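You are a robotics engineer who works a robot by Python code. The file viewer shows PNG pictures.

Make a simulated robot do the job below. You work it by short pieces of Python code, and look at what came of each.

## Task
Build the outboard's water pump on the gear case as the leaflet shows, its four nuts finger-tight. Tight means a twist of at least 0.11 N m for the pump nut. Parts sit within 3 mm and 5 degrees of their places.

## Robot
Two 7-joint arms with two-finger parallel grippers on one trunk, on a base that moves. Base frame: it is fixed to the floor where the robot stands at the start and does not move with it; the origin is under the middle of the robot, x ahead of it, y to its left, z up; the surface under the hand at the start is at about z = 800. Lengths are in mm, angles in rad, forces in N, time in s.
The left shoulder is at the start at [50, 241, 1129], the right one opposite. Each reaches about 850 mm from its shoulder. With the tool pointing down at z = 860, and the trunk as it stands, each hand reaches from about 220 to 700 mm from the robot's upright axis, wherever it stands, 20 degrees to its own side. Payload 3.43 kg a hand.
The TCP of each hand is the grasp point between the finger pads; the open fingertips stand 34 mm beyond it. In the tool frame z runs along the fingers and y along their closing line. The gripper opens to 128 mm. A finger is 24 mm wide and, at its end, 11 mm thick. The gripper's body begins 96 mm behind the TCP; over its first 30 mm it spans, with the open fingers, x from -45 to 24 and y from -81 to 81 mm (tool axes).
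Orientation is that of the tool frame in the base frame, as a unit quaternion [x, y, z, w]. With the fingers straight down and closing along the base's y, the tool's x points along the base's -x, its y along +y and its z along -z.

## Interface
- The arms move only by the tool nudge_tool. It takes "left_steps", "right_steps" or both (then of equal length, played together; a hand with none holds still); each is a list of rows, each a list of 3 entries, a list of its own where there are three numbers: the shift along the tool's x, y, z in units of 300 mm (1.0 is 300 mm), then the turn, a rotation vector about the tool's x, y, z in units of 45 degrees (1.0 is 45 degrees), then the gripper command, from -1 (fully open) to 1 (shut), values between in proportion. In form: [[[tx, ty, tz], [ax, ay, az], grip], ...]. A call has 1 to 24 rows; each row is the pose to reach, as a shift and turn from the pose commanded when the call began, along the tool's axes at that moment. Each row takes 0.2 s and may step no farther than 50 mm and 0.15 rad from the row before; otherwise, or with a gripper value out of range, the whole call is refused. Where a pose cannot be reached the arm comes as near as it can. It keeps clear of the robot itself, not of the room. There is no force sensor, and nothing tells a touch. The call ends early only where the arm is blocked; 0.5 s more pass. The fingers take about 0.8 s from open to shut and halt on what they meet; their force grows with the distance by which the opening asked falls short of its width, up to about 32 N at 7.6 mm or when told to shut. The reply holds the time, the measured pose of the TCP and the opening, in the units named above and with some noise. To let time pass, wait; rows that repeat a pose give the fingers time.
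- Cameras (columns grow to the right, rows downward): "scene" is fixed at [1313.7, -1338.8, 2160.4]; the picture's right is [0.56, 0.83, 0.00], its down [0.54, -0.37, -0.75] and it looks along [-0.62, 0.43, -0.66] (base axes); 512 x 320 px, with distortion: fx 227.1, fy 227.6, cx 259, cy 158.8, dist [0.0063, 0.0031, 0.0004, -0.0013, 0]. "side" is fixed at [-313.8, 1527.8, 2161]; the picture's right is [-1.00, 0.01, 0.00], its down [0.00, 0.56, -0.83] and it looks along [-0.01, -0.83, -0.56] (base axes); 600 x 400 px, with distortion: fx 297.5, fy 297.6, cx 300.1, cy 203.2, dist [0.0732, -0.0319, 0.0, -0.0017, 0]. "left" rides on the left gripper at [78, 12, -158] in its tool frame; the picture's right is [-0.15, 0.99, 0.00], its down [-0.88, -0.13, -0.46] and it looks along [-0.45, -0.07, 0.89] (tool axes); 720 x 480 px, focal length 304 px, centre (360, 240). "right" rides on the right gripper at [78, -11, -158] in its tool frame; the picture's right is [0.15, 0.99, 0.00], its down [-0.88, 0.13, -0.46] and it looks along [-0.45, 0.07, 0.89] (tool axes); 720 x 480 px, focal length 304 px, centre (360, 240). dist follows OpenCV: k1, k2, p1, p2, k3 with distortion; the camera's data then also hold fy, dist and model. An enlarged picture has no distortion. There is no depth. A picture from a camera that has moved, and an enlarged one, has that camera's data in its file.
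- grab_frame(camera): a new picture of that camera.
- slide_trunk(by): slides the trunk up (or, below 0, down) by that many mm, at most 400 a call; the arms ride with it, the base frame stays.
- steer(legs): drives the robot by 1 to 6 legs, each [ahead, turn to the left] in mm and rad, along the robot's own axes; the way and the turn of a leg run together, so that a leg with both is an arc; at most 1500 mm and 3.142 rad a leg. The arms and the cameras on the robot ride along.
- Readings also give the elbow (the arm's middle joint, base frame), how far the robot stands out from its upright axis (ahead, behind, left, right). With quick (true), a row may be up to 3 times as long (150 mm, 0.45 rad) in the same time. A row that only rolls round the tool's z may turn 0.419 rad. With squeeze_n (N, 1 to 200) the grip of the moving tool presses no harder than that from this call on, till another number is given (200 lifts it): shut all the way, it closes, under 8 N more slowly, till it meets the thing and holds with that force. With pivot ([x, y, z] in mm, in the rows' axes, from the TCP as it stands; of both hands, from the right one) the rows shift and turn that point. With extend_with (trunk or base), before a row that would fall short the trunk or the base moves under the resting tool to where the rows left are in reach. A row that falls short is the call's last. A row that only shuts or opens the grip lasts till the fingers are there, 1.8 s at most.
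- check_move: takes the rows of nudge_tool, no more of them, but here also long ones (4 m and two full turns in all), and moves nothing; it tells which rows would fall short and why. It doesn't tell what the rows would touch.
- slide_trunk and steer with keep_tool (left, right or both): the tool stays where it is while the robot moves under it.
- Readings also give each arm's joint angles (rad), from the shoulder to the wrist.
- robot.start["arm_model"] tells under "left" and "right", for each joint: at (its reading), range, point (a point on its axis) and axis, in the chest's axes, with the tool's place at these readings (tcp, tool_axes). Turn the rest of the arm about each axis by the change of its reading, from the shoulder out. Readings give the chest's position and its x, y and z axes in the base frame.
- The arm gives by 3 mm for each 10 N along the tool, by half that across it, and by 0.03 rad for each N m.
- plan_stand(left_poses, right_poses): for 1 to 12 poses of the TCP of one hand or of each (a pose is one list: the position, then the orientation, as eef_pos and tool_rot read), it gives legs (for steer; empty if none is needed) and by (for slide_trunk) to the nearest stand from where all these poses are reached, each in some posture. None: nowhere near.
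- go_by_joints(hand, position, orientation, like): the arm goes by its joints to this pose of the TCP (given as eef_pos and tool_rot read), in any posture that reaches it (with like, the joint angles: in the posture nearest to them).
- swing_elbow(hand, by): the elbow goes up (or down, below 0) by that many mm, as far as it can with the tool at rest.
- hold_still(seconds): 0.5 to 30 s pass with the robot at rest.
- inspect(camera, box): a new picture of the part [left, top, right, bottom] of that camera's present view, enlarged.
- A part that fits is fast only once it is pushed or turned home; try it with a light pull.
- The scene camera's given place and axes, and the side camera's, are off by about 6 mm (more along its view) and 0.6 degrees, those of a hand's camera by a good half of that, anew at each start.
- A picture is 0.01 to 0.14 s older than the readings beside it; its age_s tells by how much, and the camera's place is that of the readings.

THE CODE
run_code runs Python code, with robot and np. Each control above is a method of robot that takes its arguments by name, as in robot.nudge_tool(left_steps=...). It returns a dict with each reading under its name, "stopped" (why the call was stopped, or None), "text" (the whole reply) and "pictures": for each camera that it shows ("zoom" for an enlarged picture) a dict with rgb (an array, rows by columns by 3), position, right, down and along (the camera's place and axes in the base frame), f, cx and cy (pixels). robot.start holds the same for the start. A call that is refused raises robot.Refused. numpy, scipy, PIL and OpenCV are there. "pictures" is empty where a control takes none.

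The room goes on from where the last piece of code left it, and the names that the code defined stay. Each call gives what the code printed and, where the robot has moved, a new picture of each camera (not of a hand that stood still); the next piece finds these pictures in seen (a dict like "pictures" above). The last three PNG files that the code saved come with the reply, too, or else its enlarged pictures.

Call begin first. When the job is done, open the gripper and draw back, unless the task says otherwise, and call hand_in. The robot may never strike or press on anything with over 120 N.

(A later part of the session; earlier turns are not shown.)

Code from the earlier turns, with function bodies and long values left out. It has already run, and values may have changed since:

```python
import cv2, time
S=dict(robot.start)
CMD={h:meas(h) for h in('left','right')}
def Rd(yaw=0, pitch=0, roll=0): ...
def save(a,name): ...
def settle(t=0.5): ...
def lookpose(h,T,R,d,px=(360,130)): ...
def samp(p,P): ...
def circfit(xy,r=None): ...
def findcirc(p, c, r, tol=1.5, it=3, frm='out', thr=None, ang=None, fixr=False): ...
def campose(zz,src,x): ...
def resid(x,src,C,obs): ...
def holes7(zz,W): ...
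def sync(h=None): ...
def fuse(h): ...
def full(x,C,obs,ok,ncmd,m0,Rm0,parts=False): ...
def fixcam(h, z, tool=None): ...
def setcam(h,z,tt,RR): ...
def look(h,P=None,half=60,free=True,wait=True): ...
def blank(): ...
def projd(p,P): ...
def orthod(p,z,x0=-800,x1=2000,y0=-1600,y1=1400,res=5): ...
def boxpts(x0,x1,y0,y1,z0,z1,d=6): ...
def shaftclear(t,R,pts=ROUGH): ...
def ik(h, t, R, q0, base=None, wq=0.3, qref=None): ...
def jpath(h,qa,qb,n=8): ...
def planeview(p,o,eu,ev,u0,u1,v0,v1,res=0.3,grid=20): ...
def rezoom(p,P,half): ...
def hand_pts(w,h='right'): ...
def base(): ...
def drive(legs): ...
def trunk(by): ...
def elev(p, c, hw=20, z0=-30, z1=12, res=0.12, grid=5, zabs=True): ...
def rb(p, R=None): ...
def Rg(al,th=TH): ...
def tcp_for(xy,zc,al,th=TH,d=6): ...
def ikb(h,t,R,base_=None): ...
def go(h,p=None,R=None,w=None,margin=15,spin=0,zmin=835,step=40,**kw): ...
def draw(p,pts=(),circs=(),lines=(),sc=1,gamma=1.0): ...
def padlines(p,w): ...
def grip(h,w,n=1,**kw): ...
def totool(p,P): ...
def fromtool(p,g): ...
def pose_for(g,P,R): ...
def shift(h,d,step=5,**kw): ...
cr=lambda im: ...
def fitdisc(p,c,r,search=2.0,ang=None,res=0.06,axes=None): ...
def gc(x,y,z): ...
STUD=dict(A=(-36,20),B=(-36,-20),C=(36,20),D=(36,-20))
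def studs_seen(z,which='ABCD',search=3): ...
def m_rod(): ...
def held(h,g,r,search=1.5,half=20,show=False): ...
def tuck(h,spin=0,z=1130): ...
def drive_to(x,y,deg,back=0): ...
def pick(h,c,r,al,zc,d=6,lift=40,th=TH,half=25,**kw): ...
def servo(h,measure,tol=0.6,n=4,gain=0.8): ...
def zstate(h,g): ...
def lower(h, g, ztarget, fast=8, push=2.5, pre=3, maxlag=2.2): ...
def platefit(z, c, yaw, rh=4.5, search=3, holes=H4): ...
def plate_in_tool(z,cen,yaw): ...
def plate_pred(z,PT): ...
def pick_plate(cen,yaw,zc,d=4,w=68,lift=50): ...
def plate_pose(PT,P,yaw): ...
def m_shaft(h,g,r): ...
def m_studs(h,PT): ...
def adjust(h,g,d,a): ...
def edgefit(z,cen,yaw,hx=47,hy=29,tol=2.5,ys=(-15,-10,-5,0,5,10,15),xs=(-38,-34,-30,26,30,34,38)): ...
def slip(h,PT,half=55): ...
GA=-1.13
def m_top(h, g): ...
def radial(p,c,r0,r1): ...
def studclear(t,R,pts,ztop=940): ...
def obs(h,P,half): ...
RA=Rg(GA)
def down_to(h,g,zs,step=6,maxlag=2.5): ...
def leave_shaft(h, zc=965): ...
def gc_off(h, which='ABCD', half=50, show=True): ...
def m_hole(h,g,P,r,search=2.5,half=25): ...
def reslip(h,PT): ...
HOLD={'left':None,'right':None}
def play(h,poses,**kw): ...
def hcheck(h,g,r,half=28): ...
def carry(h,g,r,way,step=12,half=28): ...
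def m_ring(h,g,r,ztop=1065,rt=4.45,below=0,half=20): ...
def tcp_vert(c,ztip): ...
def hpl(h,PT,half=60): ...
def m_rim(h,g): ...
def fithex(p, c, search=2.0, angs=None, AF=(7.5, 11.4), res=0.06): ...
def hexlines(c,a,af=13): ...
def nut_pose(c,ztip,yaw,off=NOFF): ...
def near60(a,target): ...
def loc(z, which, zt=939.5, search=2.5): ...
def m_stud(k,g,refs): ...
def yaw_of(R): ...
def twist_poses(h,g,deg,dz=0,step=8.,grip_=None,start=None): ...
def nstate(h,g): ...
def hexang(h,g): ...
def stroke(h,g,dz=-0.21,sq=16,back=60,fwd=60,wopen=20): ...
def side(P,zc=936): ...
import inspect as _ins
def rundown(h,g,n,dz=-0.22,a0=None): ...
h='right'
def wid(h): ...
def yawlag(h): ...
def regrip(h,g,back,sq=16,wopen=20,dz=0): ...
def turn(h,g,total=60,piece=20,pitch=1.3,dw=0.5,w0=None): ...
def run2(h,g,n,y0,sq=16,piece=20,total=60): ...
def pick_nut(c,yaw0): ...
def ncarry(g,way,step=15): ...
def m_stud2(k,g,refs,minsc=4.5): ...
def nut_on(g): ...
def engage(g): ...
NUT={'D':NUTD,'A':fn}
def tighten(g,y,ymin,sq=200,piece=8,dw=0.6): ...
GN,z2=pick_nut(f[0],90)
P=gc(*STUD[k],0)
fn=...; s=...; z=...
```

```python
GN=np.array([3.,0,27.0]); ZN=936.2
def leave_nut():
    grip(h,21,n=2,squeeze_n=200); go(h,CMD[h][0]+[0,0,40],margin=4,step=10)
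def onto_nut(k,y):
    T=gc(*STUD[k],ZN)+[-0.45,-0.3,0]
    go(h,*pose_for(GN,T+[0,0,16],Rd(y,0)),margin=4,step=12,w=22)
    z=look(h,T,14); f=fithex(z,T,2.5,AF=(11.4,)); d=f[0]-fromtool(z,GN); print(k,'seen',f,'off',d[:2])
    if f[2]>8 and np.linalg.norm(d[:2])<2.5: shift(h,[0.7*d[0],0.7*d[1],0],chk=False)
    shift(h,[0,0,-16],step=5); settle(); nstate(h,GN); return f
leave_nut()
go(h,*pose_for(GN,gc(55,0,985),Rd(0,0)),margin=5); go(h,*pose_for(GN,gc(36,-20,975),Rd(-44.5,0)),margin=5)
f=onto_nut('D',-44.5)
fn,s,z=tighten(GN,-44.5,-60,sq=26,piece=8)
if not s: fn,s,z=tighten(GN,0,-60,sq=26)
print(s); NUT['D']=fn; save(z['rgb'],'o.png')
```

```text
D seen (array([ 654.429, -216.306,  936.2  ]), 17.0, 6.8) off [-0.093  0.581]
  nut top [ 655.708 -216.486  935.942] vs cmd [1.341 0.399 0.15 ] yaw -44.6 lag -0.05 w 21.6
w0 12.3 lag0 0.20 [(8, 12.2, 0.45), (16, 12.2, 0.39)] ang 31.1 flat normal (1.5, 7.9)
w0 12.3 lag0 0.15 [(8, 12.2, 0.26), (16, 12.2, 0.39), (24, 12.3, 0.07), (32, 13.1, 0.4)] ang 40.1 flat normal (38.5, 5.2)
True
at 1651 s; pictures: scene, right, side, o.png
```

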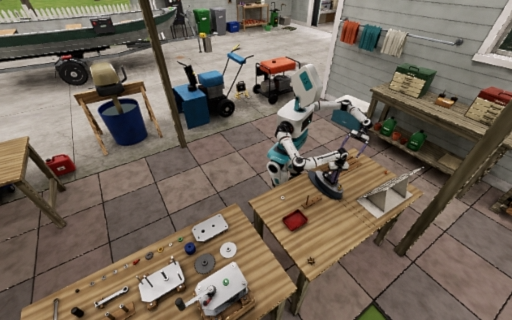

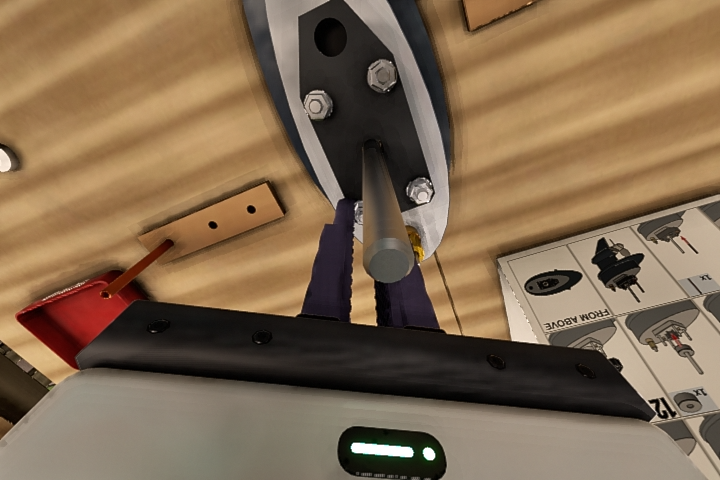

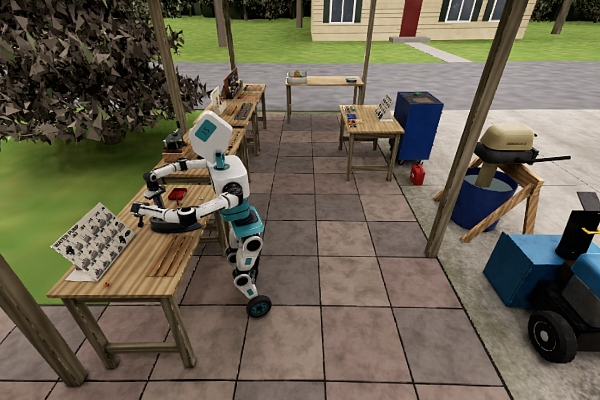

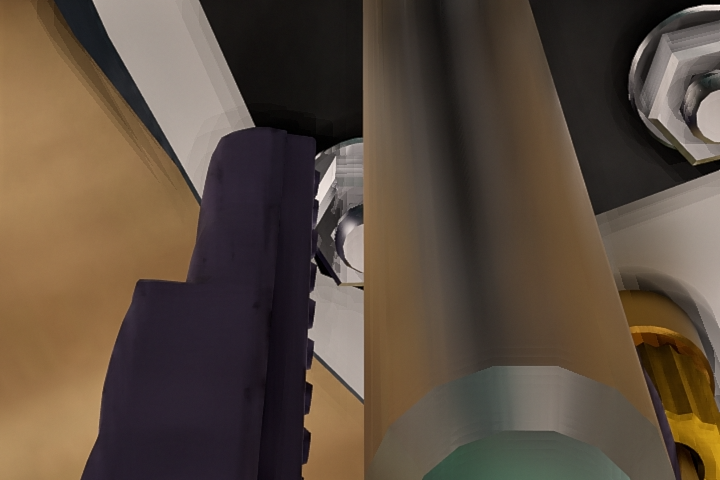

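```python
leave_nut()
go(h,*pose_for(GN,gc(55,-50,990),Rd(0,0)),margin=5); go(h,*pose_for(GN,gc(0,-110,1000),Rd(90,0)),margin=8); go(h,*pose_for(GN,gc(-60,-60,990),Rd(200,0)),margin=8); go(h,*pose_for(GN,gc(-36,-20,975),Rd(216,0)),margin=5)
f=onto_nut('B',216)
fn,s,z=tighten(GN,216,178,sq=26,piece=6); print(s); NUT['B']=fn; z1=z
leave_nut()
go(h,*pose_for(GN,gc(-55,0,985),Rd(180,0)),margin=5); go(h,*pose_for(GN,gc(-36,20,975),Rd(132,0)),margin=5)
f=onto_nut('A',132)
fn,s,z=tighten(GN,132,120,sq=26,piece=6); print(s); NUT['A']=fn
save(np.hstack([z1['rgb'],z['rgb']]),'o.png')
```

```text
B seen (array([ 582.563, -215.066,  936.2  ]), 37.0, 22.5) off [-0.913  0.598]
  nut top [ 583.37  -215.21   936.839] vs cmd [ 1.249 -0.083  0.476] yaw -143.8 lag 0.17 w 22.2
w0 12.3 lag0 0.09 [(6, 12.7, 0.74), (12, 13.1, 0.62)] ang 40.4 flat normal (35.0, 7.2)
True
A seen (array([ 582.811, -177.534,  936.2  ]), 12.0, 7.6) off [-0.26  -0.928]
  nut top [ 583.462 -176.192  936.523] vs cmd [ 0.387 -0.242  0.224] yaw 132.0 lag 0.02 w 21.4
w0 12.1 lag0 -0.02 [(6, 12.7, 0.66), (12, 13.1, 0.5)] ang 42.0 flat normal (12.5, 9.4)
True
at 1681 s; pictures: scene, right, side, o.png
```

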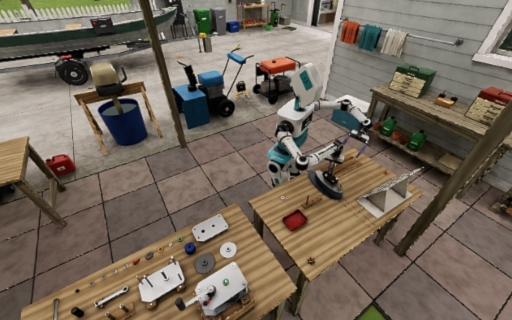

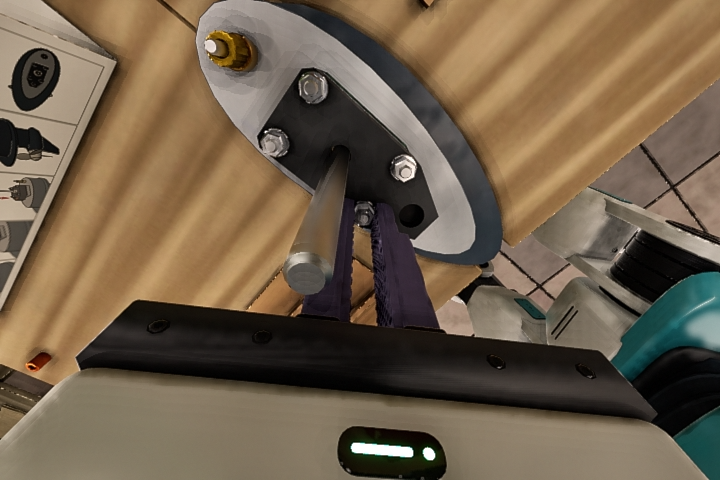

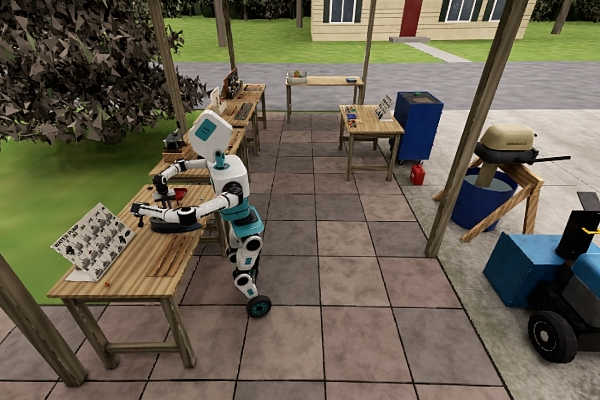

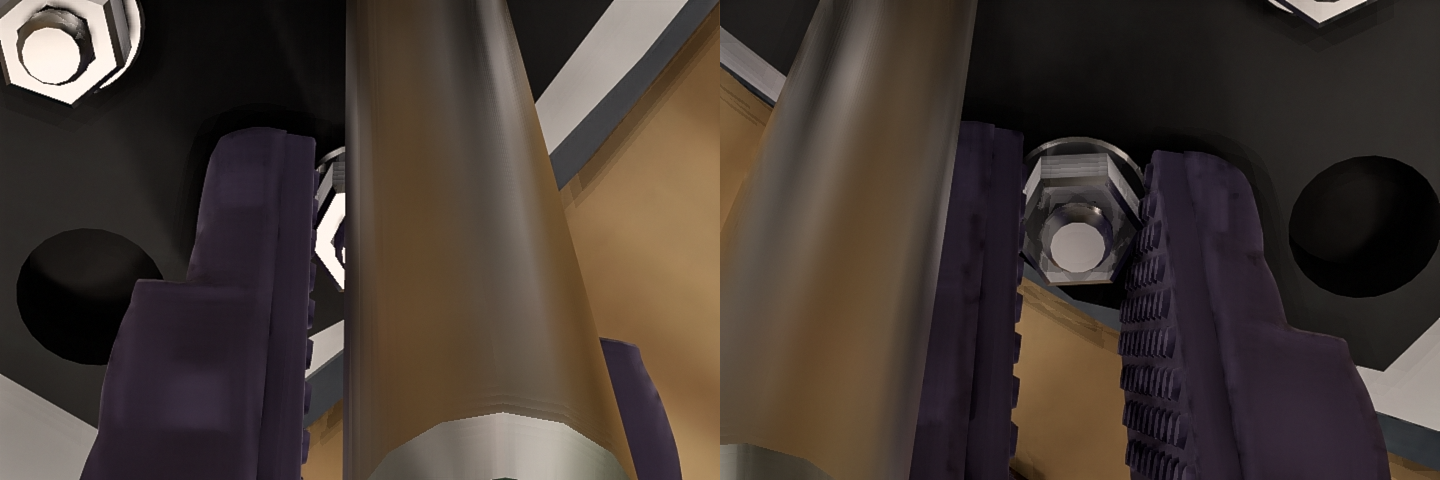

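```python
leave_nut()
go(h,[535,-200,1015],Rd(150,0),margin=8); go(h,[520,-320,1000],Rd(150,0))
a=obs('left',gc(0,0,925),65)
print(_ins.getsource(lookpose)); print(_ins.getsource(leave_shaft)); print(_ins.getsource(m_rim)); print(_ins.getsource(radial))
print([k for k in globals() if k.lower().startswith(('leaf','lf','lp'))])
import glob,os
print(sorted(glob.glob('*.png'),key=os.path.getmtime)[:60])
save(a,'o.png')
```

```text
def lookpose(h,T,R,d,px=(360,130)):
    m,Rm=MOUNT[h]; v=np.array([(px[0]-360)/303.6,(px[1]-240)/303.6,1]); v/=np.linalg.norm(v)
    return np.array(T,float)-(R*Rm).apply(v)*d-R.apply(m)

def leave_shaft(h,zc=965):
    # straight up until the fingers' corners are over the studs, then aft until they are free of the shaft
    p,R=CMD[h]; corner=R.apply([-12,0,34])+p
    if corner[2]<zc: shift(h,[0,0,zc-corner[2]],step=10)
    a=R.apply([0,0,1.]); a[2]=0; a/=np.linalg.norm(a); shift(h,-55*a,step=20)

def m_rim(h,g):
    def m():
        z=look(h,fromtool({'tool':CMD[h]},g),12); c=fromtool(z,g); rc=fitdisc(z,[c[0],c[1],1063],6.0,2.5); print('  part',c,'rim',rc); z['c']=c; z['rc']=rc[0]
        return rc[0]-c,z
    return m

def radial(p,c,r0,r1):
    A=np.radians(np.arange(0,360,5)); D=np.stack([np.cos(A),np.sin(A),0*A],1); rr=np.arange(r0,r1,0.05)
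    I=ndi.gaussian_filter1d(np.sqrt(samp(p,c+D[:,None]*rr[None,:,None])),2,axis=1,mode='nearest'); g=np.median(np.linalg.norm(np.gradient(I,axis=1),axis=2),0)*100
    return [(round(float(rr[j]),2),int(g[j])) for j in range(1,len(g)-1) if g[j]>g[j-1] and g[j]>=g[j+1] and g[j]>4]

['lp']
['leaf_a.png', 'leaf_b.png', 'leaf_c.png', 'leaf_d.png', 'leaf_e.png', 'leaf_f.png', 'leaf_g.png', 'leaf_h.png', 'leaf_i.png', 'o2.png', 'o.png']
at 1686 s; pictures: scene, right, side, o.png
```

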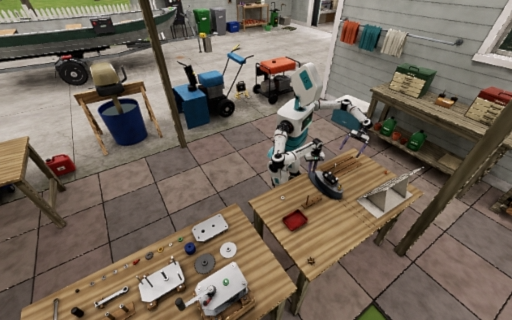

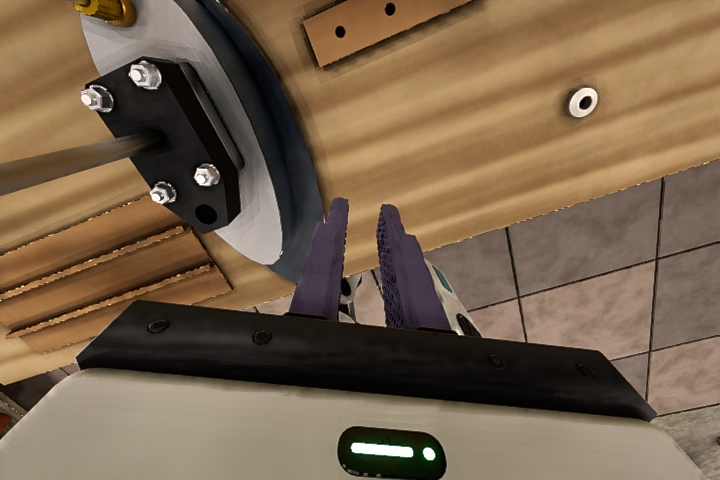

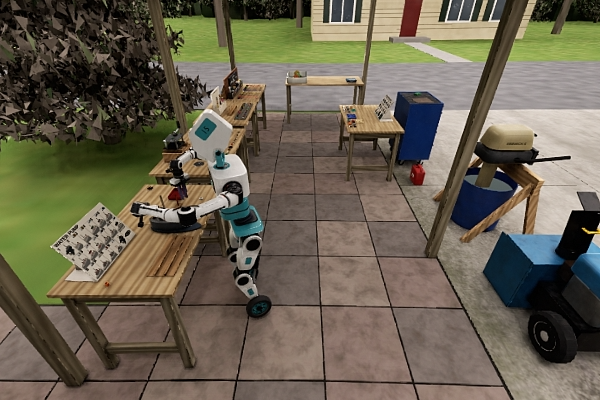

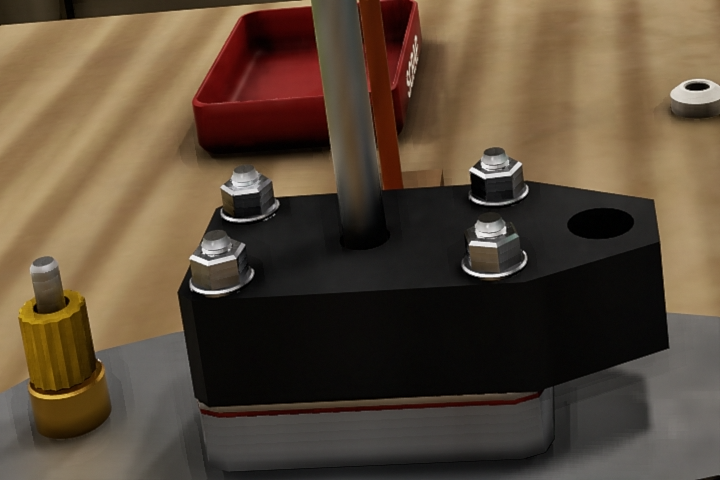

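```python
from PIL import Image as _I
ims=[np.array(_I.open(f'leaf_{c}.png').convert('RGB')) for c in 'abcdefghi']; print([i.shape for i in ims],os.getcwd())
th=[cv2.resize(i,(480,320),interpolation=cv2.INTER_AREA) for i in ims]
save(np.vstack([np.hstack(th[i:i+3]) for i in (0,3,6)]),'o.png')
```

```text
[(768, 1152, 3), (768, 1152, 3), (768, 1152, 3), (768, 1152, 3), (768, 1152, 3), (768, 1152, 3), (768, 1152, 3), (768, 1152, 3), (768, 1152, 3)] /workdir/runs/start0
at 1686 s; pictures: o.png
```

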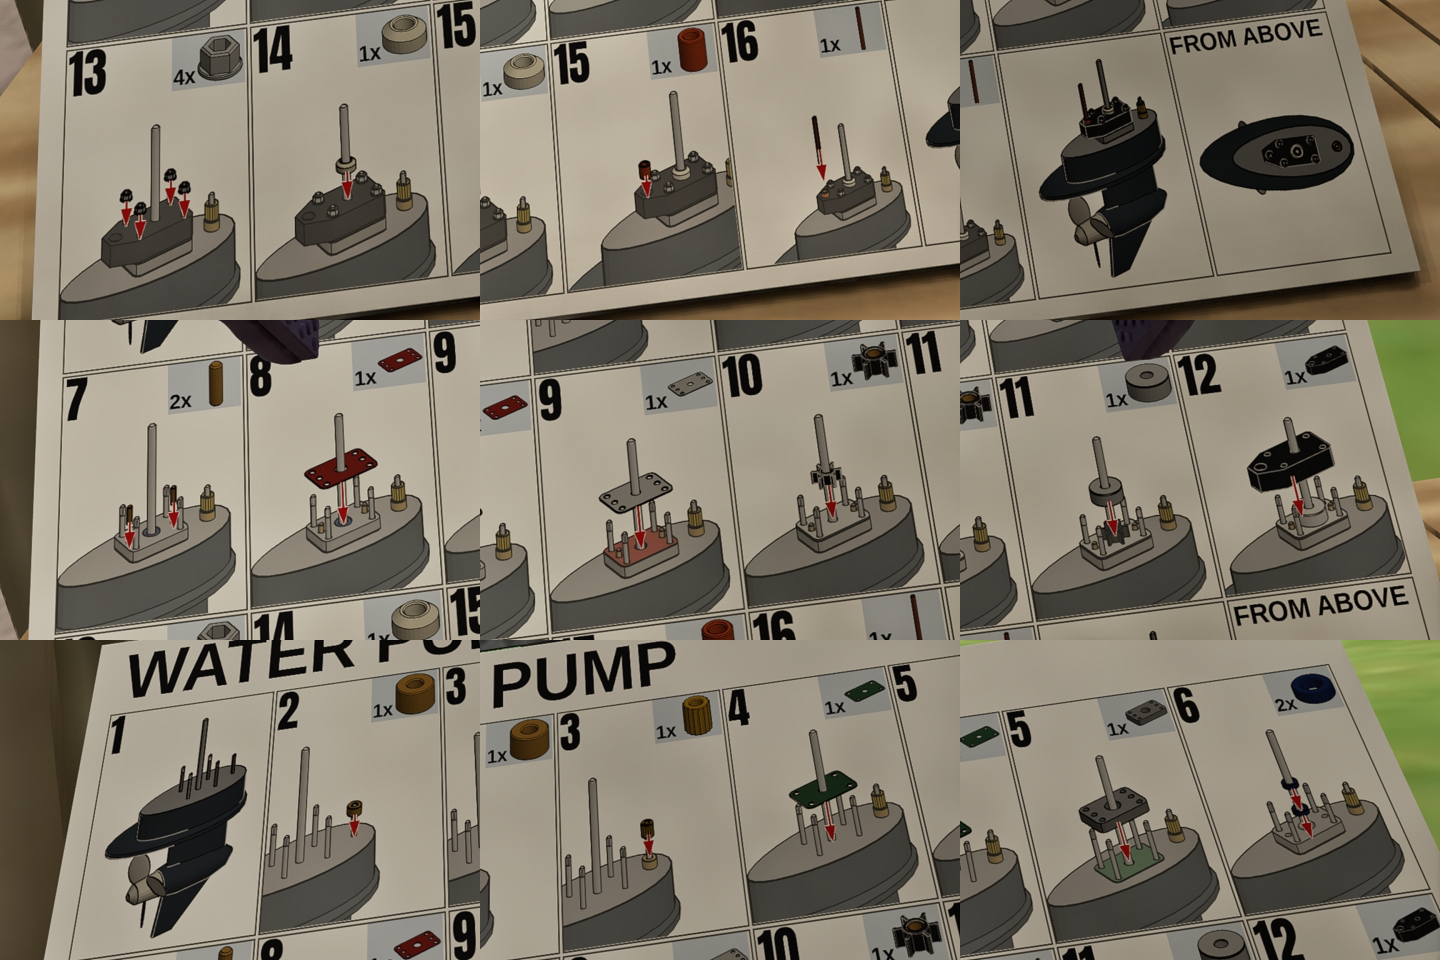

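```python
def crop(i,x0,y0,x1,y1,s): return cv2.resize(ims[i][y0:y1,x0:x1],None,fx=s,fy=s,interpolation=cv2.INTER_CUBIC)
A=[crop(1,350,340,600,560,2.4),crop(1,750,260,930,553,1.8)[:528],crop(2,250,130,470,380,2.11)[:528]]
A=[np.pad(a,((0,528-a.shape[0]),(0,0),(0,0))) for a in A]
save((255*(np.hstack(A)/255.)**0.65).astype(np.uint8),'o.png')
```

```text
at 1686 s; pictures: o.png
```

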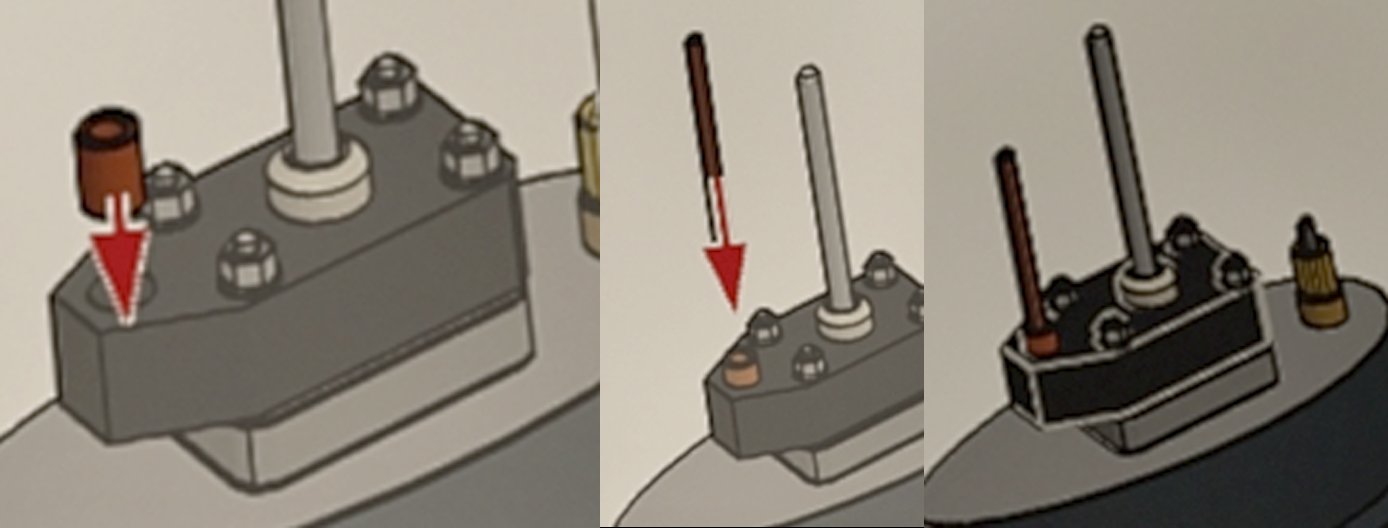

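```python
c=np.array([494.8,-561.1,812.])
for al in range(-180,91,30): print(al,ikb(h,*tcp_for(c,802,al,25,5)),ikb(h,*tcp_for(c,860,al,25,5)))
print(S['chest position'],ikb(h,*tcp_for(gc(0,0,0),1075,GA,25,5)),ikb(h,*tcp_for(gc(0,0,0),928,GA,25,5)))
z=look(h,c,25); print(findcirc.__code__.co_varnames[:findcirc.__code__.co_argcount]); save(z['rgb'],'o.png')
```

```text
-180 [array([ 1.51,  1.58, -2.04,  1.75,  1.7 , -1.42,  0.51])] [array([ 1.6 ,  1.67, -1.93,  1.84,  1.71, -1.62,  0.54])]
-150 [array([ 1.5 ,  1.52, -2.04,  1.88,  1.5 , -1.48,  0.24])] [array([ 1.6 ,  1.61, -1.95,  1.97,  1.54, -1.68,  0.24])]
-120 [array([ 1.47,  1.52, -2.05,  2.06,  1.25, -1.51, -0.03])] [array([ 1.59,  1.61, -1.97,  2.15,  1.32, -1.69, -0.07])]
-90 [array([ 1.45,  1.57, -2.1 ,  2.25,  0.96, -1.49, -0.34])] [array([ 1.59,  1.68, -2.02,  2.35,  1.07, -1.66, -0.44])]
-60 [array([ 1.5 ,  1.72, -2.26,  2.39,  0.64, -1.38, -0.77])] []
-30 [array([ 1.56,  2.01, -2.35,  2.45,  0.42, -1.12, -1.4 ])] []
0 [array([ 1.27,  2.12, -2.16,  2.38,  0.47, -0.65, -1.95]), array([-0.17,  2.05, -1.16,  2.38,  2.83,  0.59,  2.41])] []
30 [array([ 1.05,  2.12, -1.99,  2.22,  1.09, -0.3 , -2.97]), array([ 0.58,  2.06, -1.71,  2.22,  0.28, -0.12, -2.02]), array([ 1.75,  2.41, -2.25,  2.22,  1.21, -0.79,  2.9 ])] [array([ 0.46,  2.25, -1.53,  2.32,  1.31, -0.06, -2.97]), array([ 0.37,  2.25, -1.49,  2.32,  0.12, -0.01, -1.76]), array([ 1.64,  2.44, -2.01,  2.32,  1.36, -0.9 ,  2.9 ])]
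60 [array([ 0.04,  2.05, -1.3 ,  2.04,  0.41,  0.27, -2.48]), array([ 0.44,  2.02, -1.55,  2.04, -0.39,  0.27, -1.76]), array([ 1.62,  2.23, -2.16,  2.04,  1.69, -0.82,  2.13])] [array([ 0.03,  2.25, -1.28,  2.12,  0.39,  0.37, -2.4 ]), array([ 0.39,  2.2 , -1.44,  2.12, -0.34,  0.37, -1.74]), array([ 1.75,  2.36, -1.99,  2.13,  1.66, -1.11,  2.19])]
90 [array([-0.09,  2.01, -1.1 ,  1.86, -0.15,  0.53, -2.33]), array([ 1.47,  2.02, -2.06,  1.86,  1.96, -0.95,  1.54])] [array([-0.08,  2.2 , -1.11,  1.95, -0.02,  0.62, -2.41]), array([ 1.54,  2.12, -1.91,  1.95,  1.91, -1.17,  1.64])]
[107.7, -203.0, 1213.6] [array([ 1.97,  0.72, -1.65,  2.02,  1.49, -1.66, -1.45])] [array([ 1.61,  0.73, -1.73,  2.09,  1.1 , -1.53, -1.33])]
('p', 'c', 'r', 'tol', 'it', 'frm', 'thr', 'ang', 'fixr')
at 1687 s; pictures: scene, side, o.png
```

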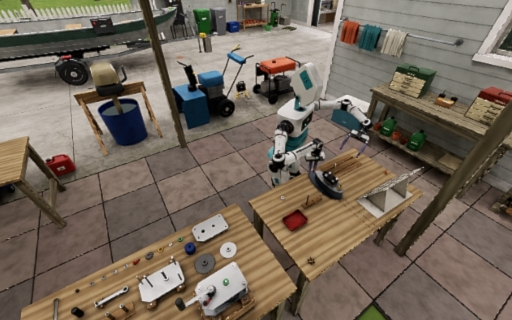

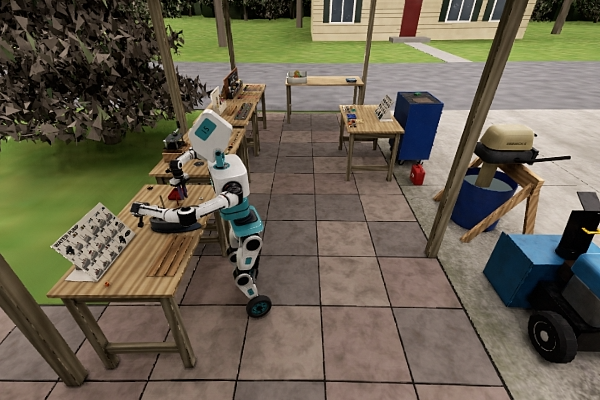

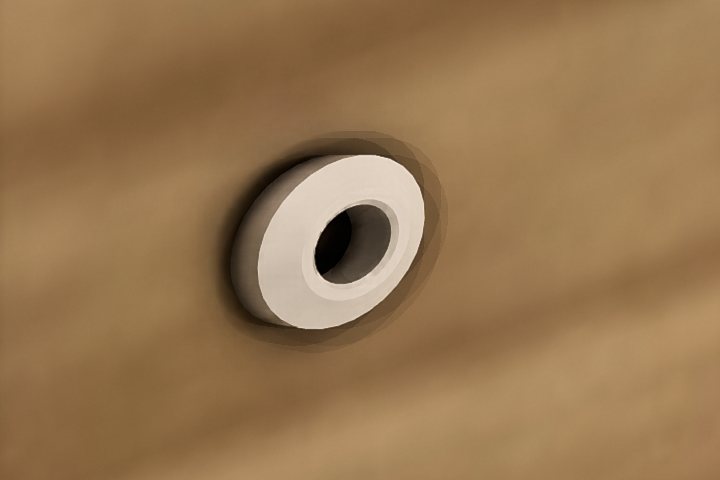

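```python
al=-120
go(h,[530,-470,960],Rd(90,-10),w=44); go(h,*tcp_for(c,865,al,25,5)); z1=look(h,c,22); f1=fitdisc(z1,c-[0,0,4],14,3); f2=fitdisc(z1,c,6.25,3); print(f1,f2)
go(h,*tcp_for(f1[0],822,al,25,5),zmin=812,step=10); z2=look(h,c,22); f1=fitdisc(z2,c-[0,0,4],14,2); f2=fitdisc(z2,c-[0,0,1],6.25,2); print(f1,f2,radial(z2,f2[0],4,16))
save(np.hstack([z1['rgb'],z2['rgb']]),'o.png')
```

```text
(array([ 494.44, -560.8 ,  808.  ]), 24.5, 6.9) (array([ 494.44, -560.8 ,  812.  ]), 21.9, 9.0)
(array([ 494.44, -560.5 ,  808.  ]), 25.7, 5.8) (array([ 494.5, -560.5,  811. ]), 18.6, 4.9) [(4.15, 7), (4.3, 7), (4.55, 5), (4.7, 5), (4.85, 5), (4.95, 5), (5.1, 6), (5.25, 6), (5.4, 7), (5.5, 7), (5.85, 31), (6.2, 125), (6.4, 119), (7.2, 31), (9.05, 7), (13.75, 196), (13.85, 199), (14.25, 10), (14.35, 9), (14.7, 7), (14.9, 8), (15.05, 8), (15.2, 8), (15.45, 9), (15.75, 6), (15.85, 6)]
at 1693 s; pictures: scene, right, side, o.png
```

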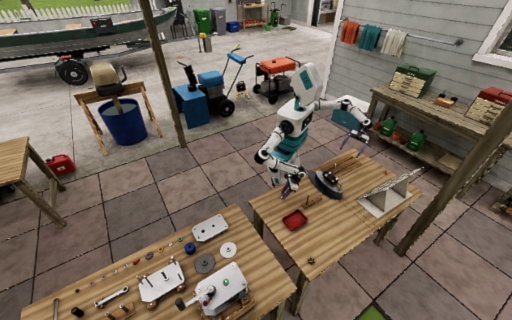

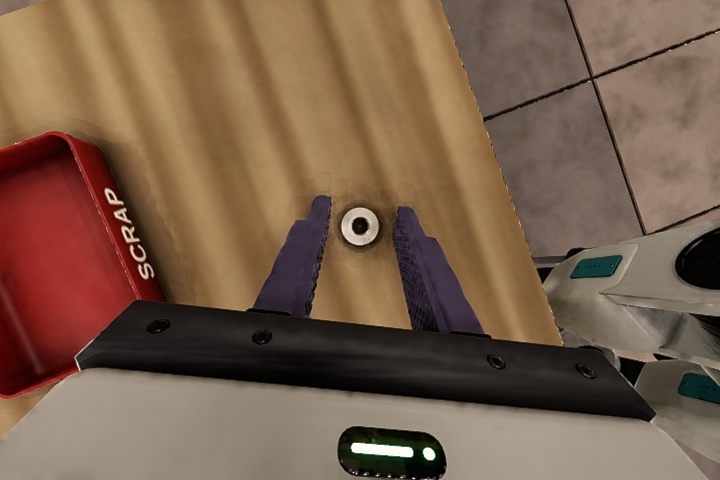

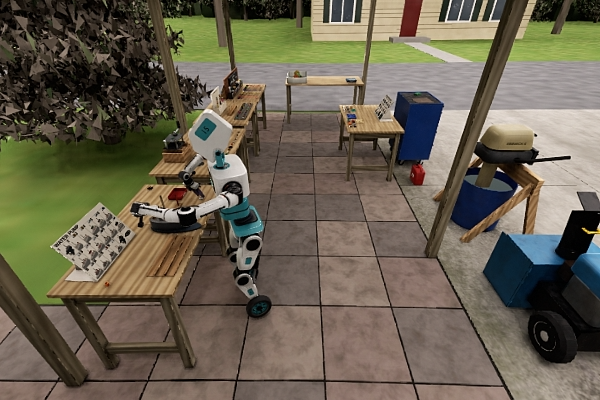

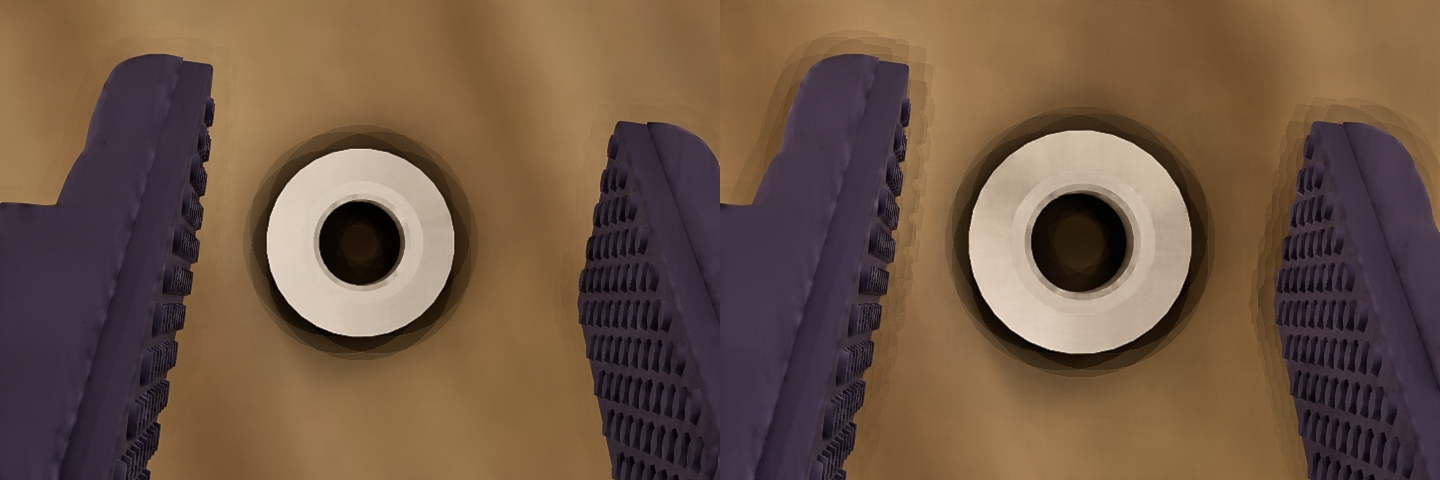

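```python
c=np.array([494.45,-560.6,811.5])
GT,z1,z2=pick(h,c,6.25,al,801.3,d=4,lift=30,half=22,squeeze_n=200); HOLD[h]=wid(h)
print(fitdisc(z2,fromtool(z2,GT)-[0,0,3.5],14,1.5)[0]-fromtool(z2,GT))
save(np.hstack([z1['rgb'],z2['rgb']]),'o.png')
```

```text
right t 1694.2 pos [ 498.6 -554.1  837.2] err [0.403 0.011 0.014] rot err deg [-0.095  0.032  0.12 ] w 44.2 q [0.953, 1.522, -1.517, 2.061, 1.237, -1.534, -0.035]
gripped w 26.6 (array([ 495.89, -561.08,  811.5 ]), 15.2, 5.5) in tool [-4.504 -0.098 27.442]
lifted w 26.6 (7.3, 2.7) moved [ 0.121 -0.008  0.057]
[-0.06  0.12 -3.5 ]
at 1697 s; pictures: scene, right, side, o.png
```

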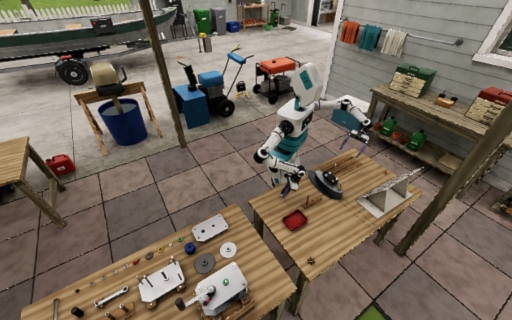

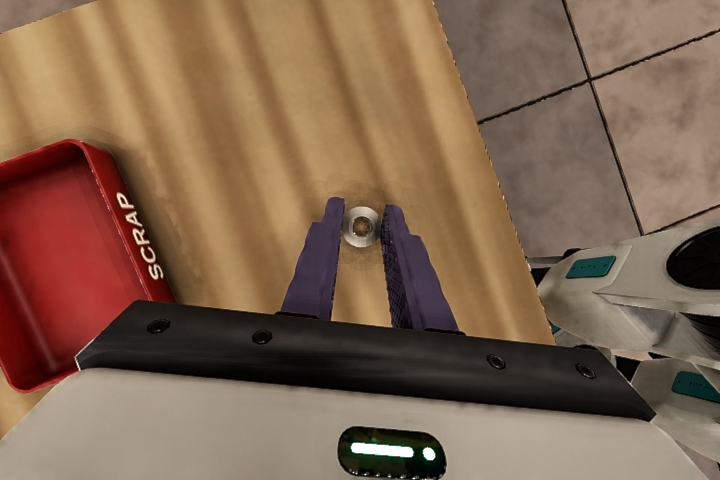

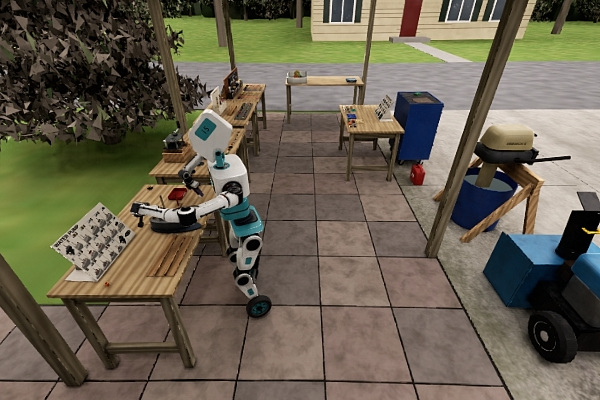

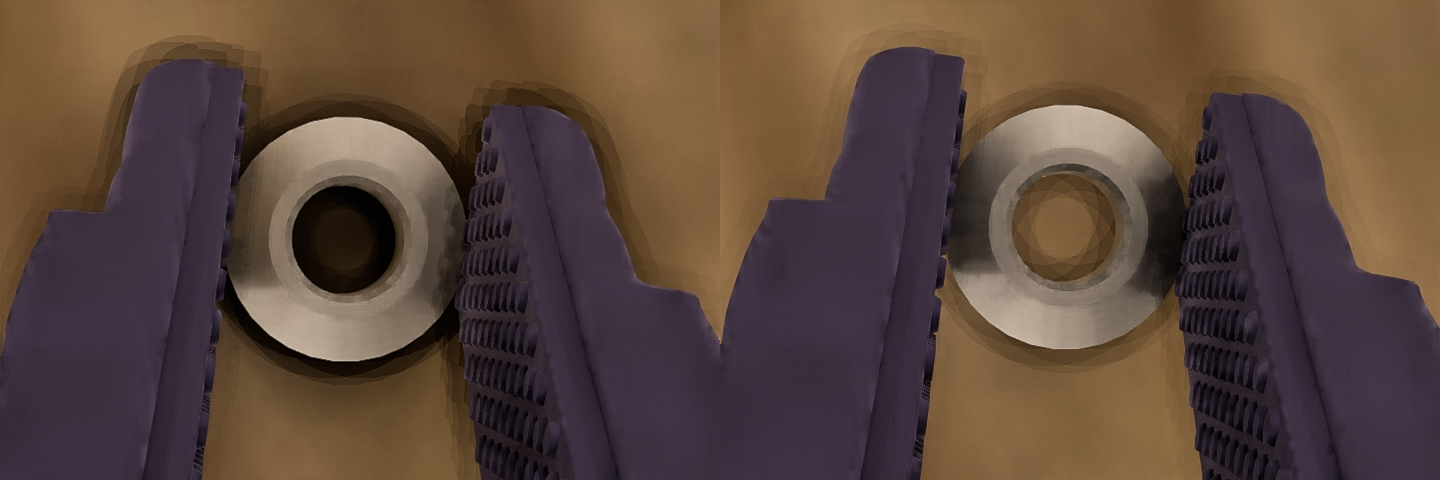

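```python
def hcheck2(g,r,below=0,half=22):
    z=look(h,fromtool({'tool':CMD[h]},g),half); c0=fromtool(z,g)-[0,0,below]; c=fitdisc(z,c0,r,1.5); print('  grip',c[0]-c0,c[1:],wid(h)); assert np.linalg.norm(c[0]-c0)<0.9 and c[1]>4; return z
def carry2(g,way,r,below=0,step=12,zmin=805,margin=5):
    for Q,R in way:
        p,R=pose_for(g,np.array(Q,float),R); ang=(CMD[h][1].inv()*R).magnitude(); d=np.linalg.norm(p-CMD[h][0])
        go(h,p,R,step=min(step,max(0.05,d)/max(1,ang/0.06)),zmin=zmin,margin=margin); z=hcheck2(g,r,below)
    return z
z=carry2(GT,[((510,-555,930),Rg(-120)),((590,-420,1000),Rg(-90)),((610,-290,1090),Rg(-30)),(gc(-0.3,-0.2,1092),RA),(gc(-0.3,-0.2,1081),RA)],14,3.5)
z=servo(h,m_ring(h,GT,14,below=3.5),tol=0.45)
save(np.hstack([z['rgb'],elev(look('left',gc(0,0,1070),25,wait=False),gc(0,0,1070),24,-24,24,0.1)]),'o.png')
```

```text
grip [-0.06  0.12  0.  ] (11.4, 4.8) 26.6
  grip [-0.12  0.12  0.  ] (12.2, 4.7) 26.6
  grip [-0.12  0.    0.  ] (13.3, 4.6) 26.6
  grip [-0.12 -0.06  0.  ] (17.9, 5.3) 26.6
  grip [-0.12 -0.06  0.  ] (18.4, 5.4) 26.6
  part [ 618.984 -196.058 1080.399] ring fit [-0.12 -0.06] (18.5, 4.7) target (array([ 618.264, -196.058, 1065.   ]), 10.0, 2.7)
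  off [ -0.72    0.    -15.399]
  part [ 618.781 -196.063 1080.343] ring fit [-0.12 -0.06] (18.2, 4.7) target (array([ 618.061, -196.063, 1065.   ]), 10.0, 2.8)
  off [ -0.72    0.    -15.343]
  part [ 618.301 -195.966 1080.489] ring fit [-0.12 -0.06] (18.3, 4.6) target (array([ 618.421, -196.566, 1065.   ]), 10.4, 2.6)
  off [  0.12   -0.6   -15.489]
  part [ 618.364 -196.138 1080.572] ring fit [-0.12 -0.06] (18.3, 4.6) target (array([ 618.244, -195.958, 1065.   ]), 10.0, 2.7)
  off [ -0.12    0.18  -15.572]
at 1715 s; pictures: scene, right, side, o.png
```

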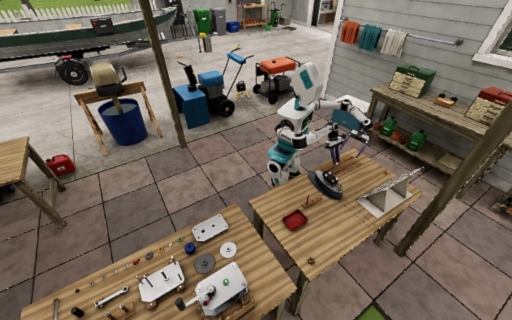

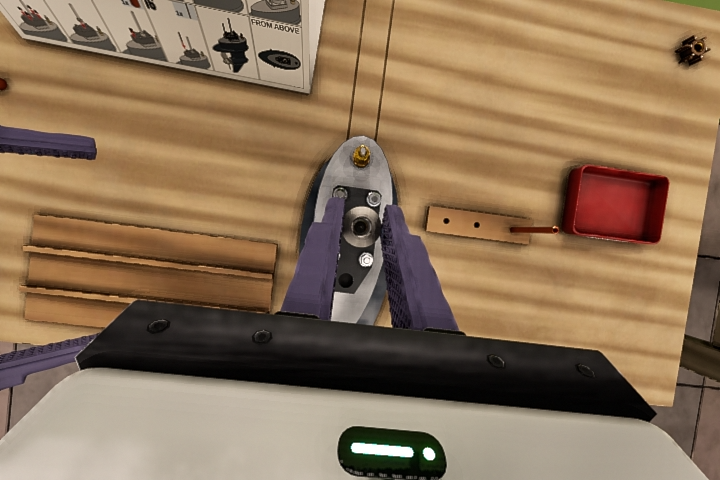

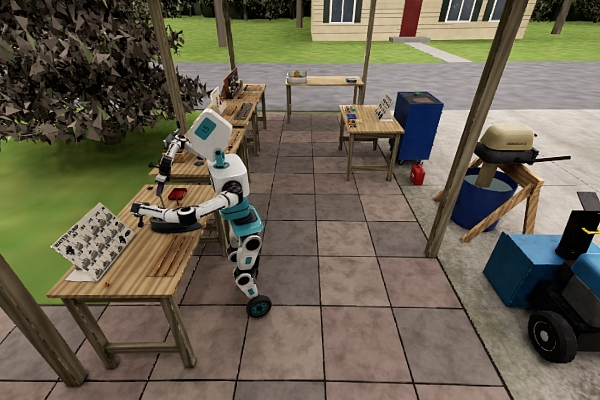

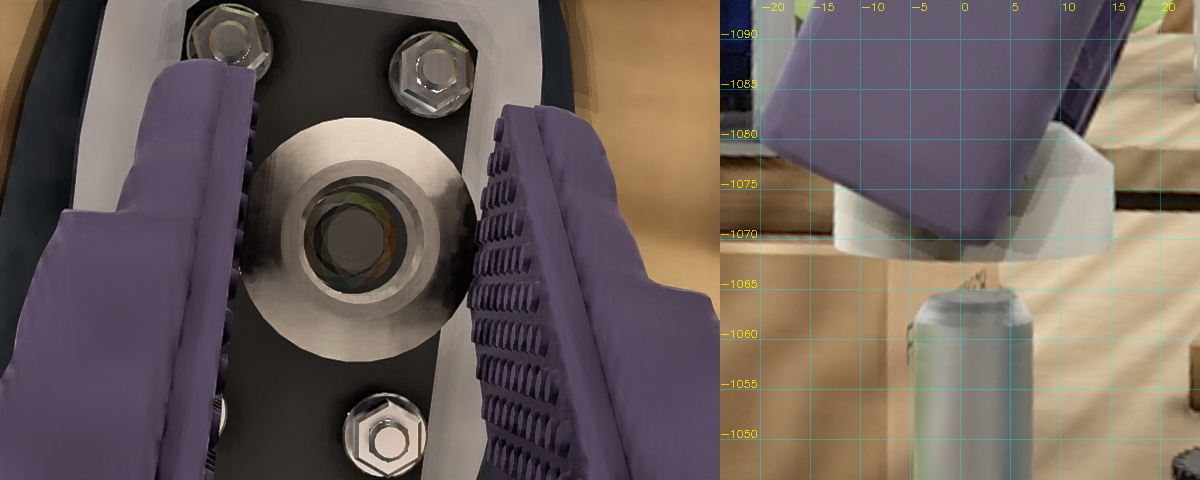

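```python
down_to(h,GT,[1076,1073,1070,1066,1060],step=2)
z=hcheck2(GT,14,3.5)
down_to(h,GT,[1040,1010,980,955],step=6); z=hcheck2(GT,14,3.5)
save(np.hstack([z['rgb'],obs('left',gc(0,0,945),40)]),'o.png')
```

```text
part z 1076.4 tool-cmd [ 0.678 -0.923  0.37 ] w 26.6
  part z 1074.0 tool-cmd [-1.341 -1.064  1.028] w 26.6
  part z 1070.6 tool-cmd [ 0.161 -0.556  0.627] w 26.6
  part z 1065.7 tool-cmd [ 0.716 -1.256 -0.281] w 26.6
  part z 1060.1 tool-cmd [0.42  0.125 0.069] w 26.6
  grip [-0.12 -0.06  0.  ] (17.6, 5.4) 26.6
  part z 1040.7 tool-cmd [ 0.443 -1.12   0.667] w 26.6
  part z 1010.4 tool-cmd [-0.422 -0.999  0.442] w 26.6
  part z 979.6 tool-cmd [ 0.164  0.312 -0.407] w 26.6
  part z 955.3 tool-cmd [ 0.525 -0.204  0.319] w 26.6
  grip [-0.12 -0.06  0.  ] (15.5, 5.3) 26.6
at 1730 s; pictures: scene, right, side, o.png
```

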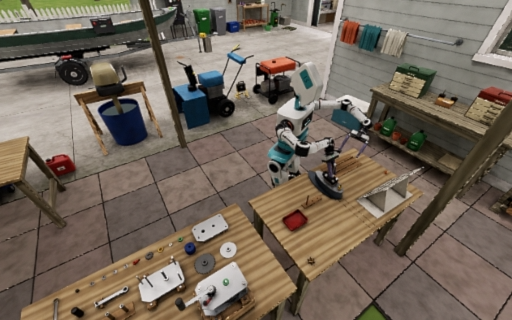

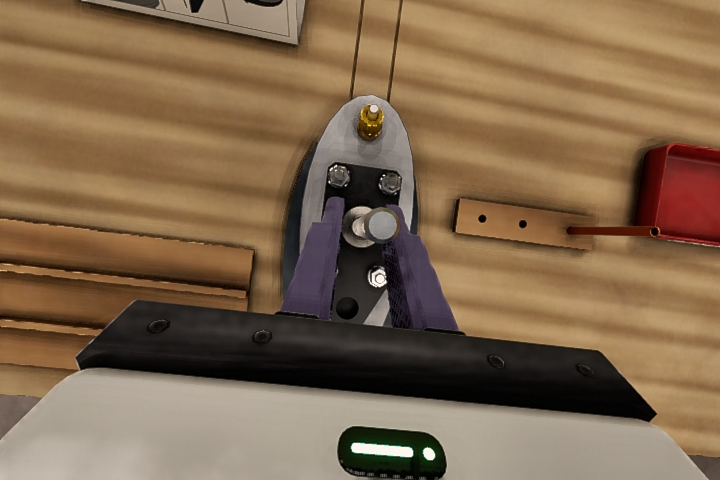

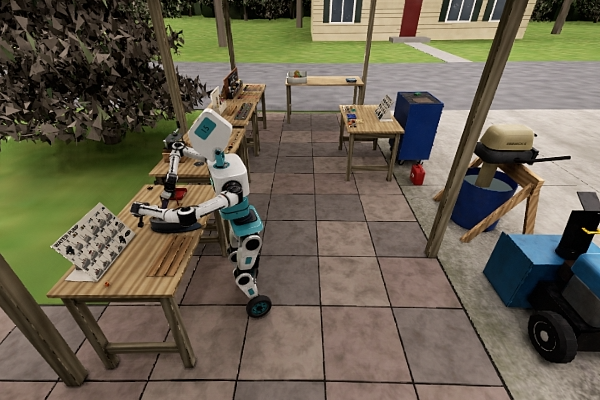

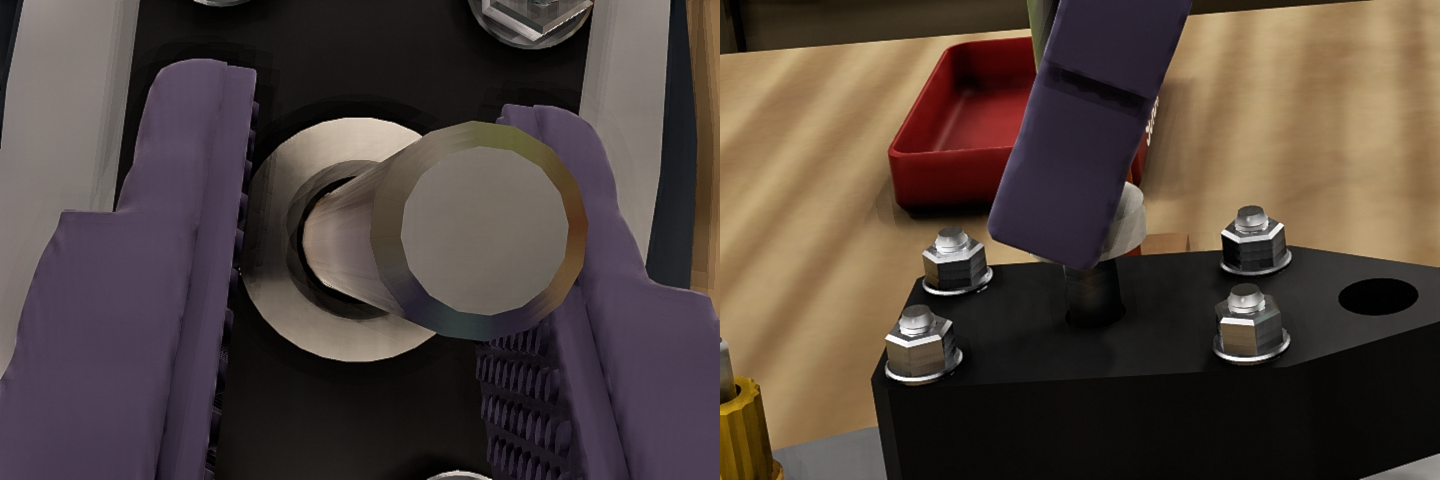

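```python
zt=lower(h,GT,937.5,push=3.2)
a=elev(look('left',gc(0,0,935),25,wait=False),gc(0,0,935),24,-20,20,0.08)
save(a,'o.png')
```

```text
part z 940.5 tool-cmd [ 0.217 -0.919 -0.004] w 26.6
  part z 938.6 tool-cmd [ 0.376 -0.771 -0.355] w 26.6
  part z 937.7 tool-cmd [-0.408 -0.167  0.226] w 26.6
  part z 937.0 tool-cmd [ 0.51  -0.46   0.986] w 26.6
  part z 937.0 tool-cmd [ 0.442 -0.369  2.487] w 26.6
  part z 936.4 tool-cmd [-0.002 -1.051  3.336] w 26.6
at 1736 s; pictures: scene, right, side, o.png
```

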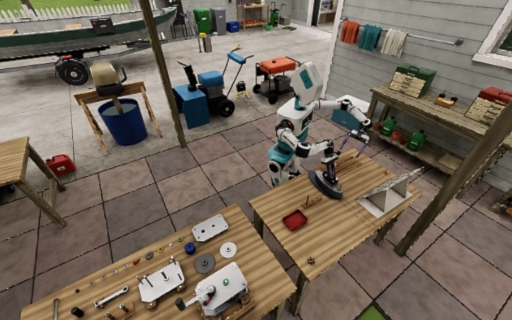

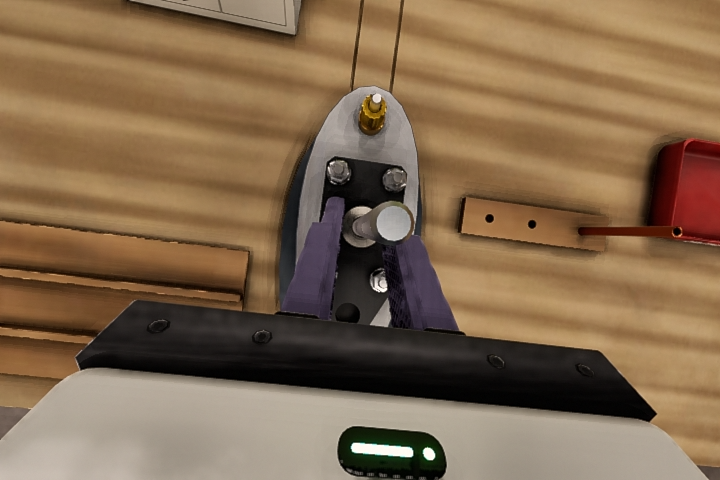

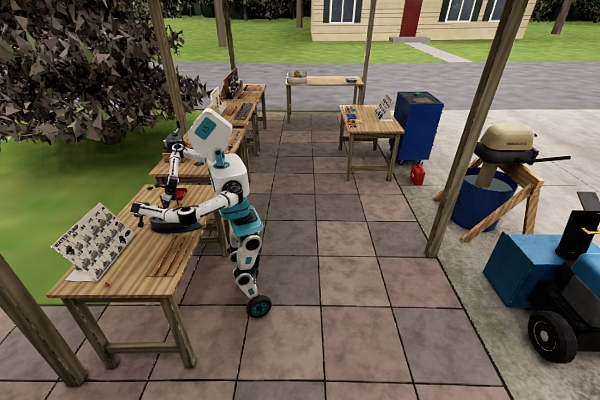

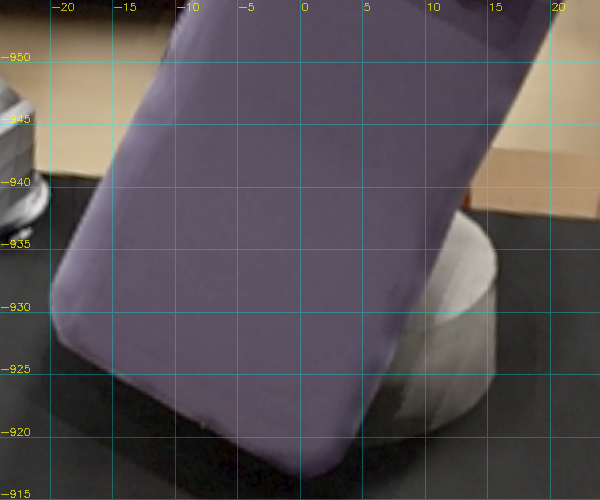

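```python
shift(h,[0,0,3.5],step=2,chk=False); HOLD[h]=None; grip(h,36,n=3); settle(); leave_shaft(h,965)
G0=gc(-64,0,925.6)
z=look(h,G0,25); fh=fitdisc(z,G0,8.85,2.5); print('hole',fh,G0,radial(z,fh[0],5,12))
save(np.hstack([z['rgb'],obs('left',gc(-10,0,930),50)]),'o.png')
```

```text
hole (array([ 554.272, -193.378,  925.6  ]), 12.6, 8.8) [ 555.112 -194.638  925.6  ] [(5.15, 7), (5.4, 6), (5.5, 7), (5.7, 7), (5.85, 8), (5.95, 8), (6.05, 8), (6.3, 6), (6.5, 6), (6.7, 7), (6.8, 7), (7.05, 7), (7.2, 7), (7.3, 7), (7.4, 7), (7.5, 7), (7.85, 8), (8.35, 13), (8.9, 78)]
at 1741 s; pictures: scene, right, side, o.png
```

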